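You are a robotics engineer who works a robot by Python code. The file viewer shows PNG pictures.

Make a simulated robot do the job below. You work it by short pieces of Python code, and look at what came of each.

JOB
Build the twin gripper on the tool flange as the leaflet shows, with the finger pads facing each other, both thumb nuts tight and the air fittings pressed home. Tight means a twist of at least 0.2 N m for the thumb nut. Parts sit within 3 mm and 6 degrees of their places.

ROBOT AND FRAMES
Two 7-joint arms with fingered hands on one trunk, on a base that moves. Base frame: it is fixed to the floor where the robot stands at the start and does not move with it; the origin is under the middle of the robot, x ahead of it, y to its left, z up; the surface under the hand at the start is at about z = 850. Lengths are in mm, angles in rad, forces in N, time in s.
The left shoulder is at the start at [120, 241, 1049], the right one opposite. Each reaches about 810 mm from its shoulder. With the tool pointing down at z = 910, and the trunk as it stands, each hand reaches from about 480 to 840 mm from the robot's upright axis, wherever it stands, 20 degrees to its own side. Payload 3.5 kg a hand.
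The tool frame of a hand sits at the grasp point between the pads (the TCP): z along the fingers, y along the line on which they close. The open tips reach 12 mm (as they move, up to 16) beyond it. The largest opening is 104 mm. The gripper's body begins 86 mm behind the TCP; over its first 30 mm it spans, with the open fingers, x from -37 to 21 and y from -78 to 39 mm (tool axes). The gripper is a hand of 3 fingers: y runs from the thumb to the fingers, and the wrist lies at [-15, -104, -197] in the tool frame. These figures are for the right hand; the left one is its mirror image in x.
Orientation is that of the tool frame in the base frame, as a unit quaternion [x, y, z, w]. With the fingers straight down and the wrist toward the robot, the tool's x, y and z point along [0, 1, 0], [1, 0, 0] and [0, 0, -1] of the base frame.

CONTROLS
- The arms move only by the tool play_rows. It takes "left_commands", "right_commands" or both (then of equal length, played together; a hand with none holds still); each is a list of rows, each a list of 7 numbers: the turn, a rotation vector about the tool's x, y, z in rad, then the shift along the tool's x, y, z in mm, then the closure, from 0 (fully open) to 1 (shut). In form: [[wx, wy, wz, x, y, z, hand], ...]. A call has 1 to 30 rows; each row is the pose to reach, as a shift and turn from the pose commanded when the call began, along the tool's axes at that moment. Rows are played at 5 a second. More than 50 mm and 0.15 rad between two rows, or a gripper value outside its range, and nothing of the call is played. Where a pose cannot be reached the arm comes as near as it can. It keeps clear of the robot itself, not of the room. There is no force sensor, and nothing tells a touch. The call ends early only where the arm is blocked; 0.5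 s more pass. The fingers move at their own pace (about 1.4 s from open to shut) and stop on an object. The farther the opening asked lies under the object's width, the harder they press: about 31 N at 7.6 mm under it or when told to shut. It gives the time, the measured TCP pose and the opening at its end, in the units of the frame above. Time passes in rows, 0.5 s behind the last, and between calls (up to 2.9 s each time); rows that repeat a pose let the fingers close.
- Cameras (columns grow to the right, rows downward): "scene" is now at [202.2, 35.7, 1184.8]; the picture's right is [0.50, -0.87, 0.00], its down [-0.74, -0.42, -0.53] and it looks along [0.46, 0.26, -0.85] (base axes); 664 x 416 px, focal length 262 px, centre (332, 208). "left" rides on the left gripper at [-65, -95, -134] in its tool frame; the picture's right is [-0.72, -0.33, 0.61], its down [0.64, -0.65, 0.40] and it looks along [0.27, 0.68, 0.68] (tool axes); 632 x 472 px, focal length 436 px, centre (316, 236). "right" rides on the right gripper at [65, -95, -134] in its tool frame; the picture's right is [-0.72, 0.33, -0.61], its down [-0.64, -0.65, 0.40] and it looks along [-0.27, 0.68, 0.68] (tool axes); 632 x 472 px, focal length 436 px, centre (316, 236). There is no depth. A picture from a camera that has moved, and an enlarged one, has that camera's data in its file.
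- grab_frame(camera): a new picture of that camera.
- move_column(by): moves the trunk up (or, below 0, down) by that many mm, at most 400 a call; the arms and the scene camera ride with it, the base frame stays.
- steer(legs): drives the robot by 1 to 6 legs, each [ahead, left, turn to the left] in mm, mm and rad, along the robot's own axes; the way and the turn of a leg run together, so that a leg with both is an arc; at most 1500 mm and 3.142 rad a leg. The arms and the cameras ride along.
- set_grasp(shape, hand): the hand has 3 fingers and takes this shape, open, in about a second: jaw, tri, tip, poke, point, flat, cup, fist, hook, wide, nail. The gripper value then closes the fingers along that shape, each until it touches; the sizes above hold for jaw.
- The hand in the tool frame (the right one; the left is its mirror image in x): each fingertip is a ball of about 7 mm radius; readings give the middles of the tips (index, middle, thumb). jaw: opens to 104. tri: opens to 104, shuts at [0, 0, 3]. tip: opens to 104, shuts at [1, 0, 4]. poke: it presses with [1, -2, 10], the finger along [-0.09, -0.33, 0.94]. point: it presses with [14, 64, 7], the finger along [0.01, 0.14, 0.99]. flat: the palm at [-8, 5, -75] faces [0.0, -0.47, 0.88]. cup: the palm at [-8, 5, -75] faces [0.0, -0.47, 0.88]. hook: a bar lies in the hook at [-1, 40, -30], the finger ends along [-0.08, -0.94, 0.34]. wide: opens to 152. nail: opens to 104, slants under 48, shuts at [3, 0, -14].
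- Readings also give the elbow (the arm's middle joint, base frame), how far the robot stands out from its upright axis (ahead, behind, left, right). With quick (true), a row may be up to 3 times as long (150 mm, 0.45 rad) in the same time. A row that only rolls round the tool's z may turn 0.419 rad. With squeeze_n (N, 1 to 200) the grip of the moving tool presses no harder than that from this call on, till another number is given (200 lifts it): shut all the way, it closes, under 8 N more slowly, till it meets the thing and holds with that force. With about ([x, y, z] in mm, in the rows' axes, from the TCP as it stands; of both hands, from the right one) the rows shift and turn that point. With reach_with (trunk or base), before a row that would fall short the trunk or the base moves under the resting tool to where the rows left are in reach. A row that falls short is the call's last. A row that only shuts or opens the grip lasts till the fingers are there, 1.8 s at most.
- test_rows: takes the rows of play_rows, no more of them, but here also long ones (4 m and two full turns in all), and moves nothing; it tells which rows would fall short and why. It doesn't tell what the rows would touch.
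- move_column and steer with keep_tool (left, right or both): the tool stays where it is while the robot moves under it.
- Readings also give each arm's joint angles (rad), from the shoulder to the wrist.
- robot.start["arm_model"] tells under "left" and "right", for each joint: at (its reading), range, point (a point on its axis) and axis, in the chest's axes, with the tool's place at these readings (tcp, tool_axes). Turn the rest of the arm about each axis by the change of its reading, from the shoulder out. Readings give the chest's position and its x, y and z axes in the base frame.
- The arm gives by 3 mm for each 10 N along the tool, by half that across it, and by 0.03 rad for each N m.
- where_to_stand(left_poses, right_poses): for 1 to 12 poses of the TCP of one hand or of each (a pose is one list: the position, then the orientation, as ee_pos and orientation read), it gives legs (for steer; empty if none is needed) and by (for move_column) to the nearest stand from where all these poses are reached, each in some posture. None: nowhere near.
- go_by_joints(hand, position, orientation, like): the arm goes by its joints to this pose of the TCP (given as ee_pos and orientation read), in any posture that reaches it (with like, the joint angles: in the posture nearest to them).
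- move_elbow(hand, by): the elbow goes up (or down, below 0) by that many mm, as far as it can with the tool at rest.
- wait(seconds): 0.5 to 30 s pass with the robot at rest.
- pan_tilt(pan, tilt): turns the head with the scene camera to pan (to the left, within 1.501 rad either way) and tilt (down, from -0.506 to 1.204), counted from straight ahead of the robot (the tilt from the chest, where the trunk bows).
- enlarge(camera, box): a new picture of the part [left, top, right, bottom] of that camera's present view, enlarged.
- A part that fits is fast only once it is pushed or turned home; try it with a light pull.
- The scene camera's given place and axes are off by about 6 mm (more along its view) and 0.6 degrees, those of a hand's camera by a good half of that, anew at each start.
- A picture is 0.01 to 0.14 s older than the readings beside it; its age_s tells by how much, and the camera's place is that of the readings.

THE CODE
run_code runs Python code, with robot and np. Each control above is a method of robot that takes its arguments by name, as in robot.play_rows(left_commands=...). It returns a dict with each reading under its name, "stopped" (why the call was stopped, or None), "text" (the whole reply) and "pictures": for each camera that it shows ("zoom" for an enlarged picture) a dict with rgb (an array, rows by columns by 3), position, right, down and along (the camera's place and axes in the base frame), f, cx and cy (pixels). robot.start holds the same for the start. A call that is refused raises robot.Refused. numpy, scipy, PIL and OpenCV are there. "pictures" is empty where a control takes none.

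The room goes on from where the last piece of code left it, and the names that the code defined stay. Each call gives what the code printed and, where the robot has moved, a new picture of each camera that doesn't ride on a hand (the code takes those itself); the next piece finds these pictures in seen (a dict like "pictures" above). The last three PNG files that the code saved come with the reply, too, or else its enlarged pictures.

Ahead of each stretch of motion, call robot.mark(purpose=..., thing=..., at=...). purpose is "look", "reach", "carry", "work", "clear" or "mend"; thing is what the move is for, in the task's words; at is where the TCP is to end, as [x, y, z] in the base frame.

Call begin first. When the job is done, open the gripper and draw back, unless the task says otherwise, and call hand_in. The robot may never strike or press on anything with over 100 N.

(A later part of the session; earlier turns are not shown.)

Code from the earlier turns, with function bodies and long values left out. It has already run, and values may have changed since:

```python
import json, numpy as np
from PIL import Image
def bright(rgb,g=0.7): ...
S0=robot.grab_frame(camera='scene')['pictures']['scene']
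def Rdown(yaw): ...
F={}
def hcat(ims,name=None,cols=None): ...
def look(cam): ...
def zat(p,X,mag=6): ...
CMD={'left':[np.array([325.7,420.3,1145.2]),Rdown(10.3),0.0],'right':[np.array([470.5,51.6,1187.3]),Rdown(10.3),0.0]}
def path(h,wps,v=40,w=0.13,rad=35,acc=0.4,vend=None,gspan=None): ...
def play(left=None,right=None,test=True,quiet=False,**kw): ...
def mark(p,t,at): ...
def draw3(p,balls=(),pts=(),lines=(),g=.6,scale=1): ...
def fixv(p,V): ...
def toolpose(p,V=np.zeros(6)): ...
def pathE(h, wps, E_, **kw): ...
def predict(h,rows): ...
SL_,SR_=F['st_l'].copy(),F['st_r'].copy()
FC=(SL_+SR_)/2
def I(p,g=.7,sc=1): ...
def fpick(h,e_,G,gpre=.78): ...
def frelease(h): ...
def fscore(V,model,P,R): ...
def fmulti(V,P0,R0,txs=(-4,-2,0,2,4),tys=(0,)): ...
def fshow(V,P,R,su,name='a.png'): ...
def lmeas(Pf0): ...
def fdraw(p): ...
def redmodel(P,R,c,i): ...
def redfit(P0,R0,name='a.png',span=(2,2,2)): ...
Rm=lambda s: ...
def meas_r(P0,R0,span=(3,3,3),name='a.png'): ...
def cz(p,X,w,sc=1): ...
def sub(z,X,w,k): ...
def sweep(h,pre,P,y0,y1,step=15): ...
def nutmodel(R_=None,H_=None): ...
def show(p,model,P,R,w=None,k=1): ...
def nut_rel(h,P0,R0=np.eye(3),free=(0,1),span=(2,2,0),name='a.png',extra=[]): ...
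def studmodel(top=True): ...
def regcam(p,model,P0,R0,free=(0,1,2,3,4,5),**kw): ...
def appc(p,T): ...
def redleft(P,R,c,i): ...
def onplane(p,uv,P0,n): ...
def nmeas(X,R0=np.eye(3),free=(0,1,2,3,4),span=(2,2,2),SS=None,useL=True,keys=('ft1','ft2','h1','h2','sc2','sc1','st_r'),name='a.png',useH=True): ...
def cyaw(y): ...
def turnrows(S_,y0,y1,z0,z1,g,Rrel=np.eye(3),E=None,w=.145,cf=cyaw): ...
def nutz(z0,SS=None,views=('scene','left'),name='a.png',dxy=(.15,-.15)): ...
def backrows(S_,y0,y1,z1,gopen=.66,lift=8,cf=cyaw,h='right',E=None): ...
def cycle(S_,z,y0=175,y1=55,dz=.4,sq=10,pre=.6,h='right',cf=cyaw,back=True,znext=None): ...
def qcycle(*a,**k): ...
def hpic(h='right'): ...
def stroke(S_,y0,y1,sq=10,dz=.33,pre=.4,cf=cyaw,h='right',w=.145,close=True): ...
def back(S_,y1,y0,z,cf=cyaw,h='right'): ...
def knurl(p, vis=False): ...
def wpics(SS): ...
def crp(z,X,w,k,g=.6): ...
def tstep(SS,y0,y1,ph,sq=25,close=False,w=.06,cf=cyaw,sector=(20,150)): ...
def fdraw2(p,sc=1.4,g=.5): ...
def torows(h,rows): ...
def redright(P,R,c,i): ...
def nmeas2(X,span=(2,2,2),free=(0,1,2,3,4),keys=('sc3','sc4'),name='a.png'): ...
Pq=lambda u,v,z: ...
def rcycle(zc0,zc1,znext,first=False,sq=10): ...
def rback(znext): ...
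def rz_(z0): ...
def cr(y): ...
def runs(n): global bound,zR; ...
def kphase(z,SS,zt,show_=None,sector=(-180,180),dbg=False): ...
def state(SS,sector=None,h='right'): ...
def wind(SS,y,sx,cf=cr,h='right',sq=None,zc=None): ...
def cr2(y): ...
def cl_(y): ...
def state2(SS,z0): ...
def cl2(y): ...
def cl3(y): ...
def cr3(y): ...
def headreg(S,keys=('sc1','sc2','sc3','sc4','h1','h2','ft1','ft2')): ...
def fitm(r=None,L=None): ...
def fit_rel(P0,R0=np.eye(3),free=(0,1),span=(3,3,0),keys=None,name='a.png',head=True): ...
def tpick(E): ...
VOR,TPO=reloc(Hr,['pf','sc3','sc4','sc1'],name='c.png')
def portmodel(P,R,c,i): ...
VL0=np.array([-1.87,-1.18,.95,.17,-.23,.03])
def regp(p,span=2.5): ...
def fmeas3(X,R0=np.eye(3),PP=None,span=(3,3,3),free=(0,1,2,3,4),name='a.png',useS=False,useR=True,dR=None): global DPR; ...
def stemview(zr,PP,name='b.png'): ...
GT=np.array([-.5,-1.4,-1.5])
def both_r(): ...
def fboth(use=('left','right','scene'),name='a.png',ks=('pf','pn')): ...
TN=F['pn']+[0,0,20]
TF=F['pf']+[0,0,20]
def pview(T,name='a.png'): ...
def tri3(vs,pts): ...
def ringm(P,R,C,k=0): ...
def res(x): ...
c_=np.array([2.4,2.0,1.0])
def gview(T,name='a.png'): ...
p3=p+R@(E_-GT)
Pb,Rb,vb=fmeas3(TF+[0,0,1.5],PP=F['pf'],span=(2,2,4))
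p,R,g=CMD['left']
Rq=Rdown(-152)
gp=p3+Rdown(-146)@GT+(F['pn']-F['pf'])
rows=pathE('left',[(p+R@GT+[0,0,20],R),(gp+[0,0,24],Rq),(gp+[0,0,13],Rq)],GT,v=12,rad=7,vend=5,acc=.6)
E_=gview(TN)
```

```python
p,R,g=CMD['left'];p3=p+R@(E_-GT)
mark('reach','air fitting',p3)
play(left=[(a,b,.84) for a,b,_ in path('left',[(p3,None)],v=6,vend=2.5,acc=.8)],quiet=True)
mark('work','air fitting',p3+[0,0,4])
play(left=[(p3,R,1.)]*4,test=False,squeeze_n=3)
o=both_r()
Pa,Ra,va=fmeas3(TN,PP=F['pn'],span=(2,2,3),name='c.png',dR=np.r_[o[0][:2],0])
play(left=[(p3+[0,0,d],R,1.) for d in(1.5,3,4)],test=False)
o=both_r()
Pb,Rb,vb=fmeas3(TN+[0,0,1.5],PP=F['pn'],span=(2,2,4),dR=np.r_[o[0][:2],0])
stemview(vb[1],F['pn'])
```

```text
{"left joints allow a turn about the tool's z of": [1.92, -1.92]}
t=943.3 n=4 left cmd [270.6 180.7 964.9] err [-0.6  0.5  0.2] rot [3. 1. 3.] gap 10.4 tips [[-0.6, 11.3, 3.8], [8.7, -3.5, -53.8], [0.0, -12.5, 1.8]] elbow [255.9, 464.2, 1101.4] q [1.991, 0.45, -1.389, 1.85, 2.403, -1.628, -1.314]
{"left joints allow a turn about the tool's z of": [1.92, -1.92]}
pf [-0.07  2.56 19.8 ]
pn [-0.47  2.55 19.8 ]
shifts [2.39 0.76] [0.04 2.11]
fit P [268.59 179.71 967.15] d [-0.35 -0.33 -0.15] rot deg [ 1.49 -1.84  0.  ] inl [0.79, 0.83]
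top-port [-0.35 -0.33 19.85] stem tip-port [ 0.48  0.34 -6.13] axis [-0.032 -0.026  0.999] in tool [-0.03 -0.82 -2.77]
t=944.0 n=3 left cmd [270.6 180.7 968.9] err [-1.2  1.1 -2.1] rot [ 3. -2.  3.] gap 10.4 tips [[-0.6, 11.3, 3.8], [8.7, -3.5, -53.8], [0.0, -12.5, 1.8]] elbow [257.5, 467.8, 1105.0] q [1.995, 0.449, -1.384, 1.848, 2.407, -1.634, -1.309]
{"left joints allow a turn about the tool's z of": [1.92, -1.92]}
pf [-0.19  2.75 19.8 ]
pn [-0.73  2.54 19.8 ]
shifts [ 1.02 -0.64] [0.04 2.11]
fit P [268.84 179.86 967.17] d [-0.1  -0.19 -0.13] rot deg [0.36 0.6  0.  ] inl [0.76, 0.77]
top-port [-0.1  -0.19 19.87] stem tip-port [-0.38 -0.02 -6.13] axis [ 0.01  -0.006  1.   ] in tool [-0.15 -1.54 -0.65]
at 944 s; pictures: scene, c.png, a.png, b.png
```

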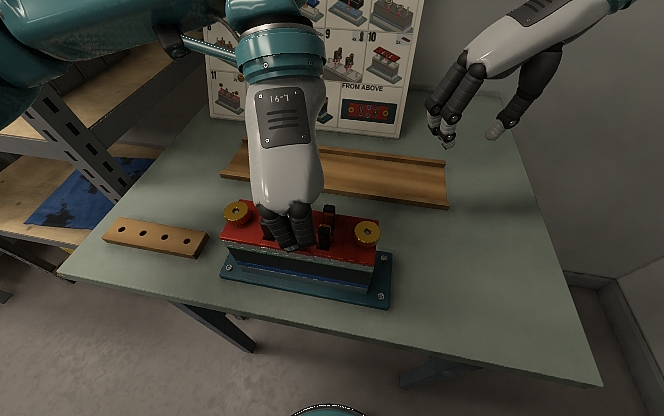

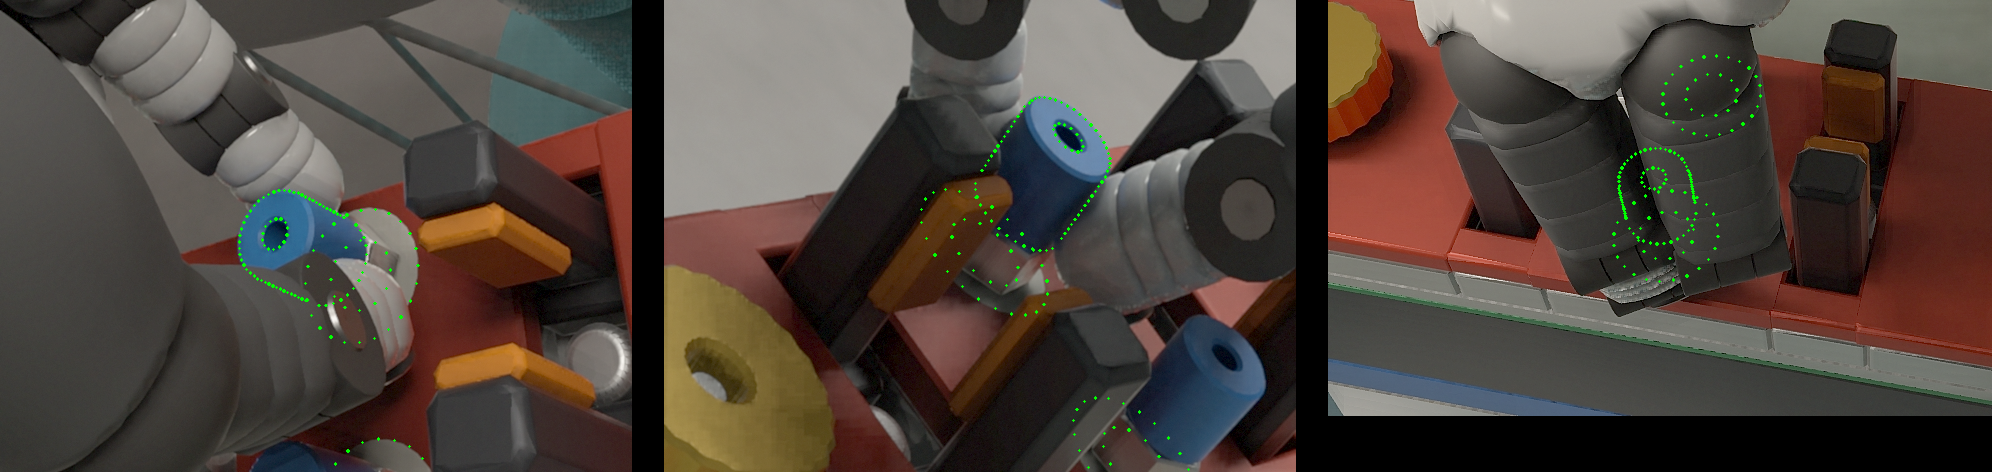

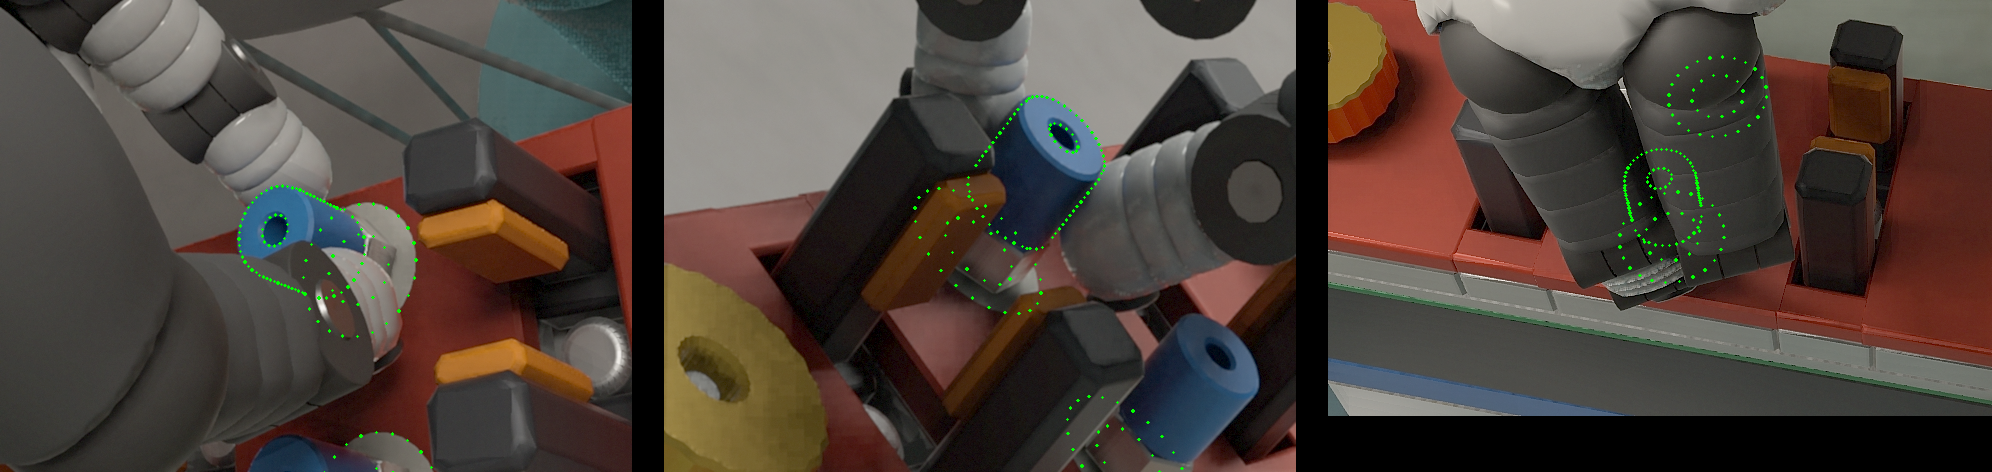

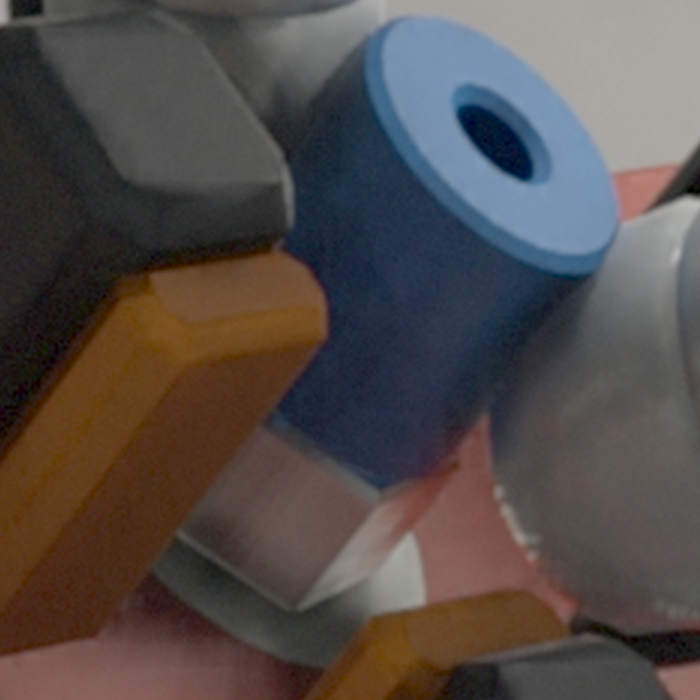

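```python
p,R,g=CMD['left'];end=np.array([300.,345,1045])
mark('clear','air fitting',end)
play(left=[(p+[0,0,-1],R,.83)],test=False,squeeze_n=200,quiet=True)
rows=path('left',[(p+[0,0,55],None,.8),(end,Rdown(-125),0.)],v=30,w=.12,rad=22,acc=.35)
predict('left',rows);print([(r_[0].round(0),round(r_[2],2)) for r_ in rows])
play(left=rows)
S=look('scene')
hcat([I(zat(S,np.r_[FC[:2],930],3),.8,1.4),I(fixv(zat(look('right'),np.r_[FC[:2],925],2),VOR),.8,1.4)],'a.png')
```

```text
{"left joints allow a turn about the tool's z of": [1.92, -1.92]}
min clear post/leaflet/stud, elbow z [  43.  247.  100. 1108.] end q [ 2.11  0.89 -1.31  1.68  2.49 -1.87 -1.24] elbow [ 162.  560. 1119.]
[(array([271., 181., 978.]), 0.82), (array([271., 181., 999.]), 0.81), (array([ 272.,  189., 1022.]), 0.78), (array([ 277.,  214., 1028.]), 0.64), (array([ 282.,  243., 1032.]), 0.5), (array([ 287.,  271., 1036.]), 0.36), (array([ 292.,  300., 1039.]), 0.22), (array([ 296.,  322., 1042.]), 0.11), (array([ 299.,  337., 1044.]), 0.04), (array([ 300.,  345., 1045.]), 0.0)]
t=947.4 n=10 left cmd [ 300.  345. 1045.] err [-0.3  0.4 -0.1] rot [-1.  4. -3.] gap 93.1 tips [[0.1, 57.5, 2.3], [9.3, -4.8, -47.4], [-0.9, -59.1, 2.2]] elbow [161.1, 559.5, 1116.6] q [2.121, 0.883, -1.314, 1.679, 2.496, -1.871, -1.236]
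{"left joints allow a turn about the tool's z of": [1.571, -4.538]}
at 948 s; pictures: scene, a.png
```

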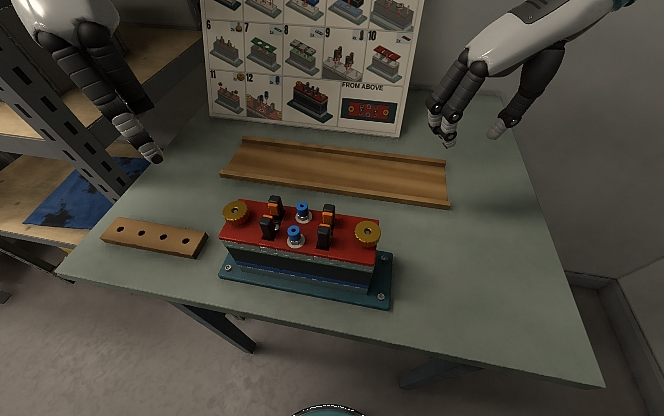

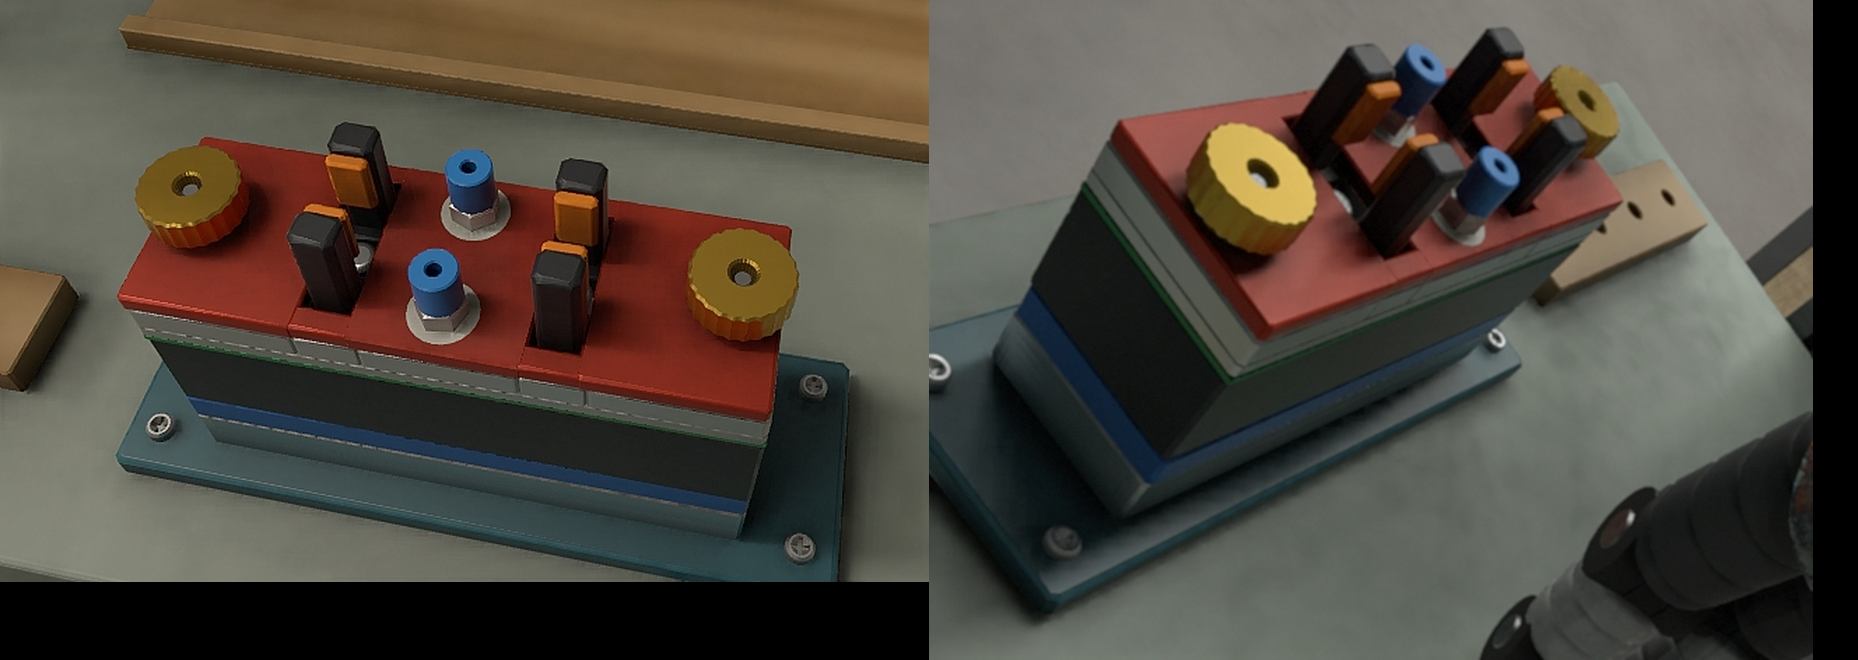

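```python
for nm,SS in(('left nut',SL_),('right nut',SR_)):
    print(nm,kphase(zat(S,np.r_[SS[:2],958.7],6),SS,961.7))
B2=fboth(('right','scene'),name='e.png')
z1=robot.enlarge(camera='scene',box=[205,62,345,135])['pictures']['zoom'];z2=robot.enlarge(camera='scene',box=[280,66,405,140])['pictures']['zoom']
hcat([I(z1,.8,1.4),I(z2,.8,1.4)],'a.png')
# top-down rectified views, now and near the start
def ortho(v,z=860,x=(130,720),y=(-150,560),s=1.1):
    X,Y=np.meshgrid(np.arange(x[1],x[0],-1/s),np.arange(y[1],y[0],-1/s),indexing='ij')
    D=np.stack([X,Y,np.full_like(X,z)],-1)-np.array(v['position'])
    a=D@np.array(v['along']);u=D@np.array(v['right'])/a*v['f']+v['cx'];w=D@np.array(v['down'])/a*v['f']+v['cy']
    import cv2
    return Image.fromarray(bright(cv2.remap(v['rgb'],u.astype('f'),w.astype('f'),cv2.INTER_CUBIC),.8))
hcat([ortho(S0),ortho(S)],'b.png')
```

```text
left nut (6.6, 0.168, 337)
right nut (1.27, 0.166, 330)
pf top-port [-0.22 -0.09 20.17] axis [-0.015 -0.014  1.   ]
pn top-port [-0.24 -0.03 20.25] axis [0.001 0.013 1.   ]
at 952 s; pictures: e.png, a.png, b.png
```

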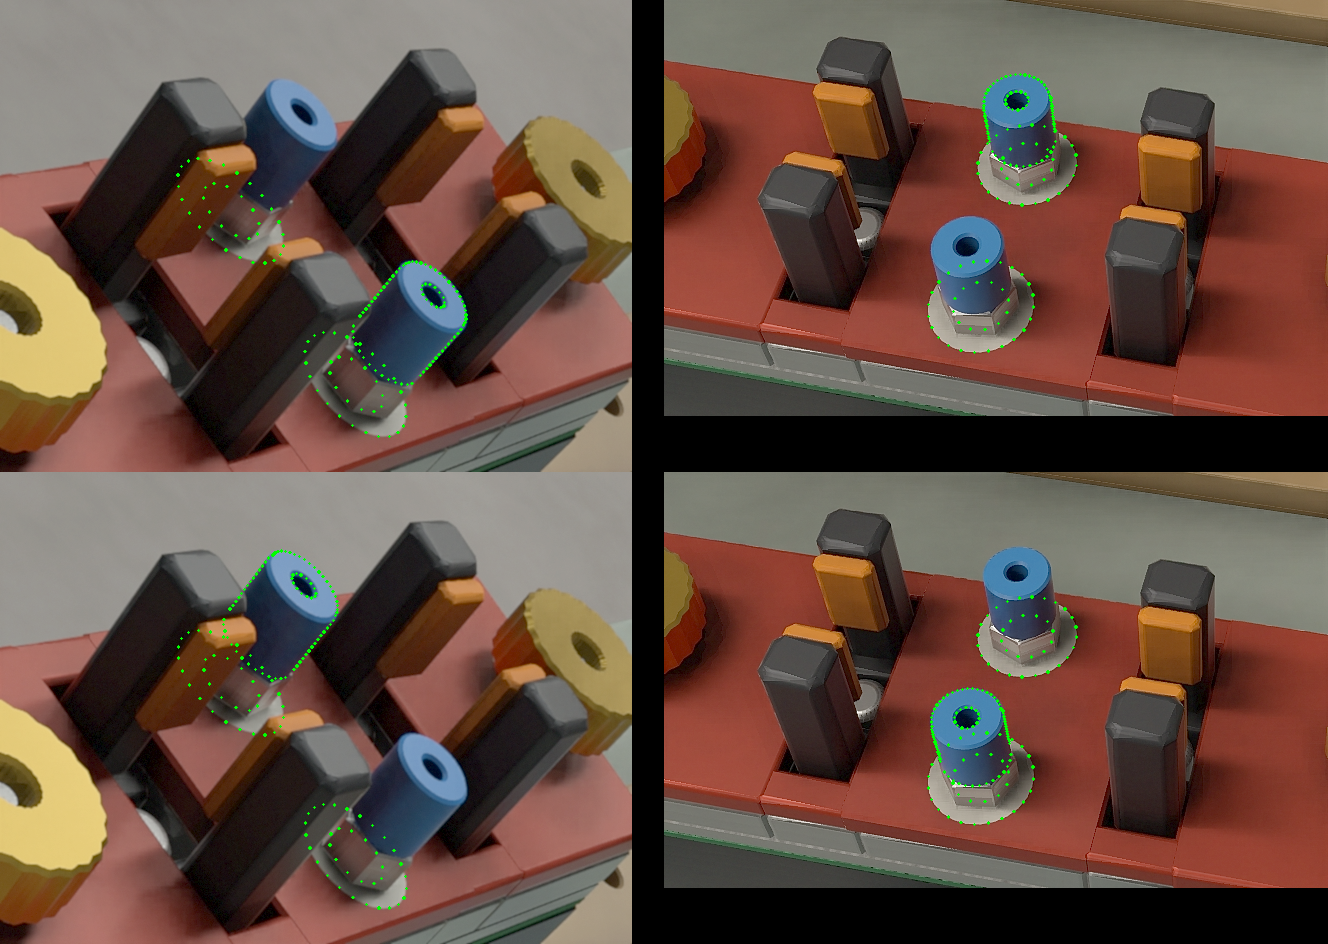

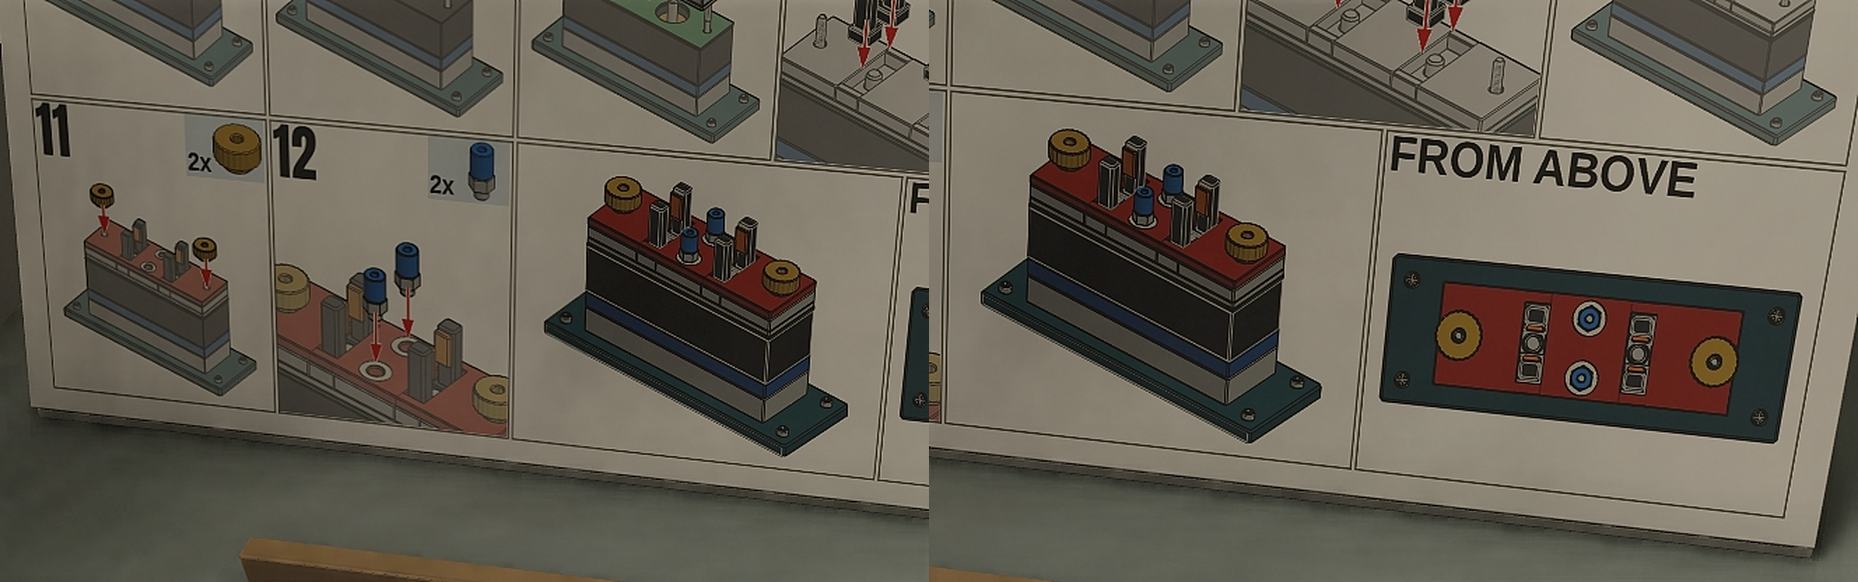

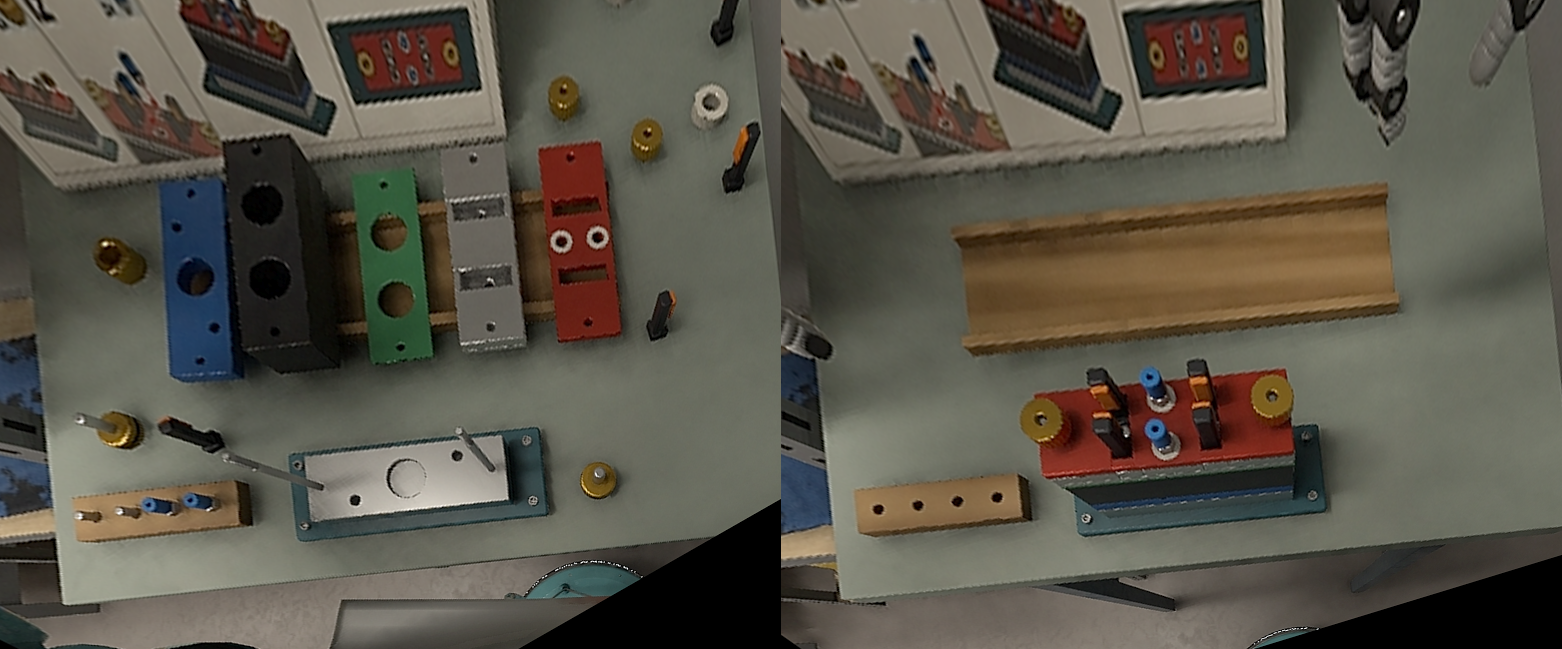

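```python
p,R,g=CMD['right'];end=p+[0,-25,40]
mark('clear','twin gripper',end)
play(right=path('right',[(end,None,0.)],v=14,acc=.6))
```

```text
t=954.0 n=6 right cmd [ 440.   -5. 1040.] err [-0.3 -0.3  0.6] rot [0. 0. 0.] gap 98.3 tips [[8.7, 57.5, 2.6], [-8.6, 58.1, 3.8], [0.0, -58.6, 2.0]] elbow [325.0, -309.2, 1177.6] q [2.396, 0.759, -1.77, 1.578, 2.494, -1.379, -0.963]
{"right joints allow a turn about the tool's z of": [4.189, -1.396]}
at 954 s; pictures: scene
```

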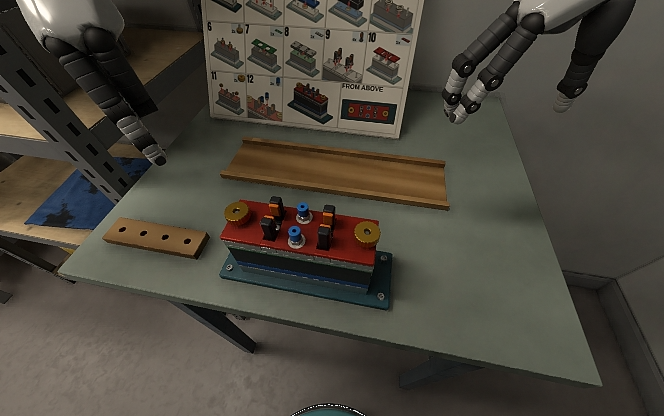

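Request:
hand_in()

```text
Handed in.
```

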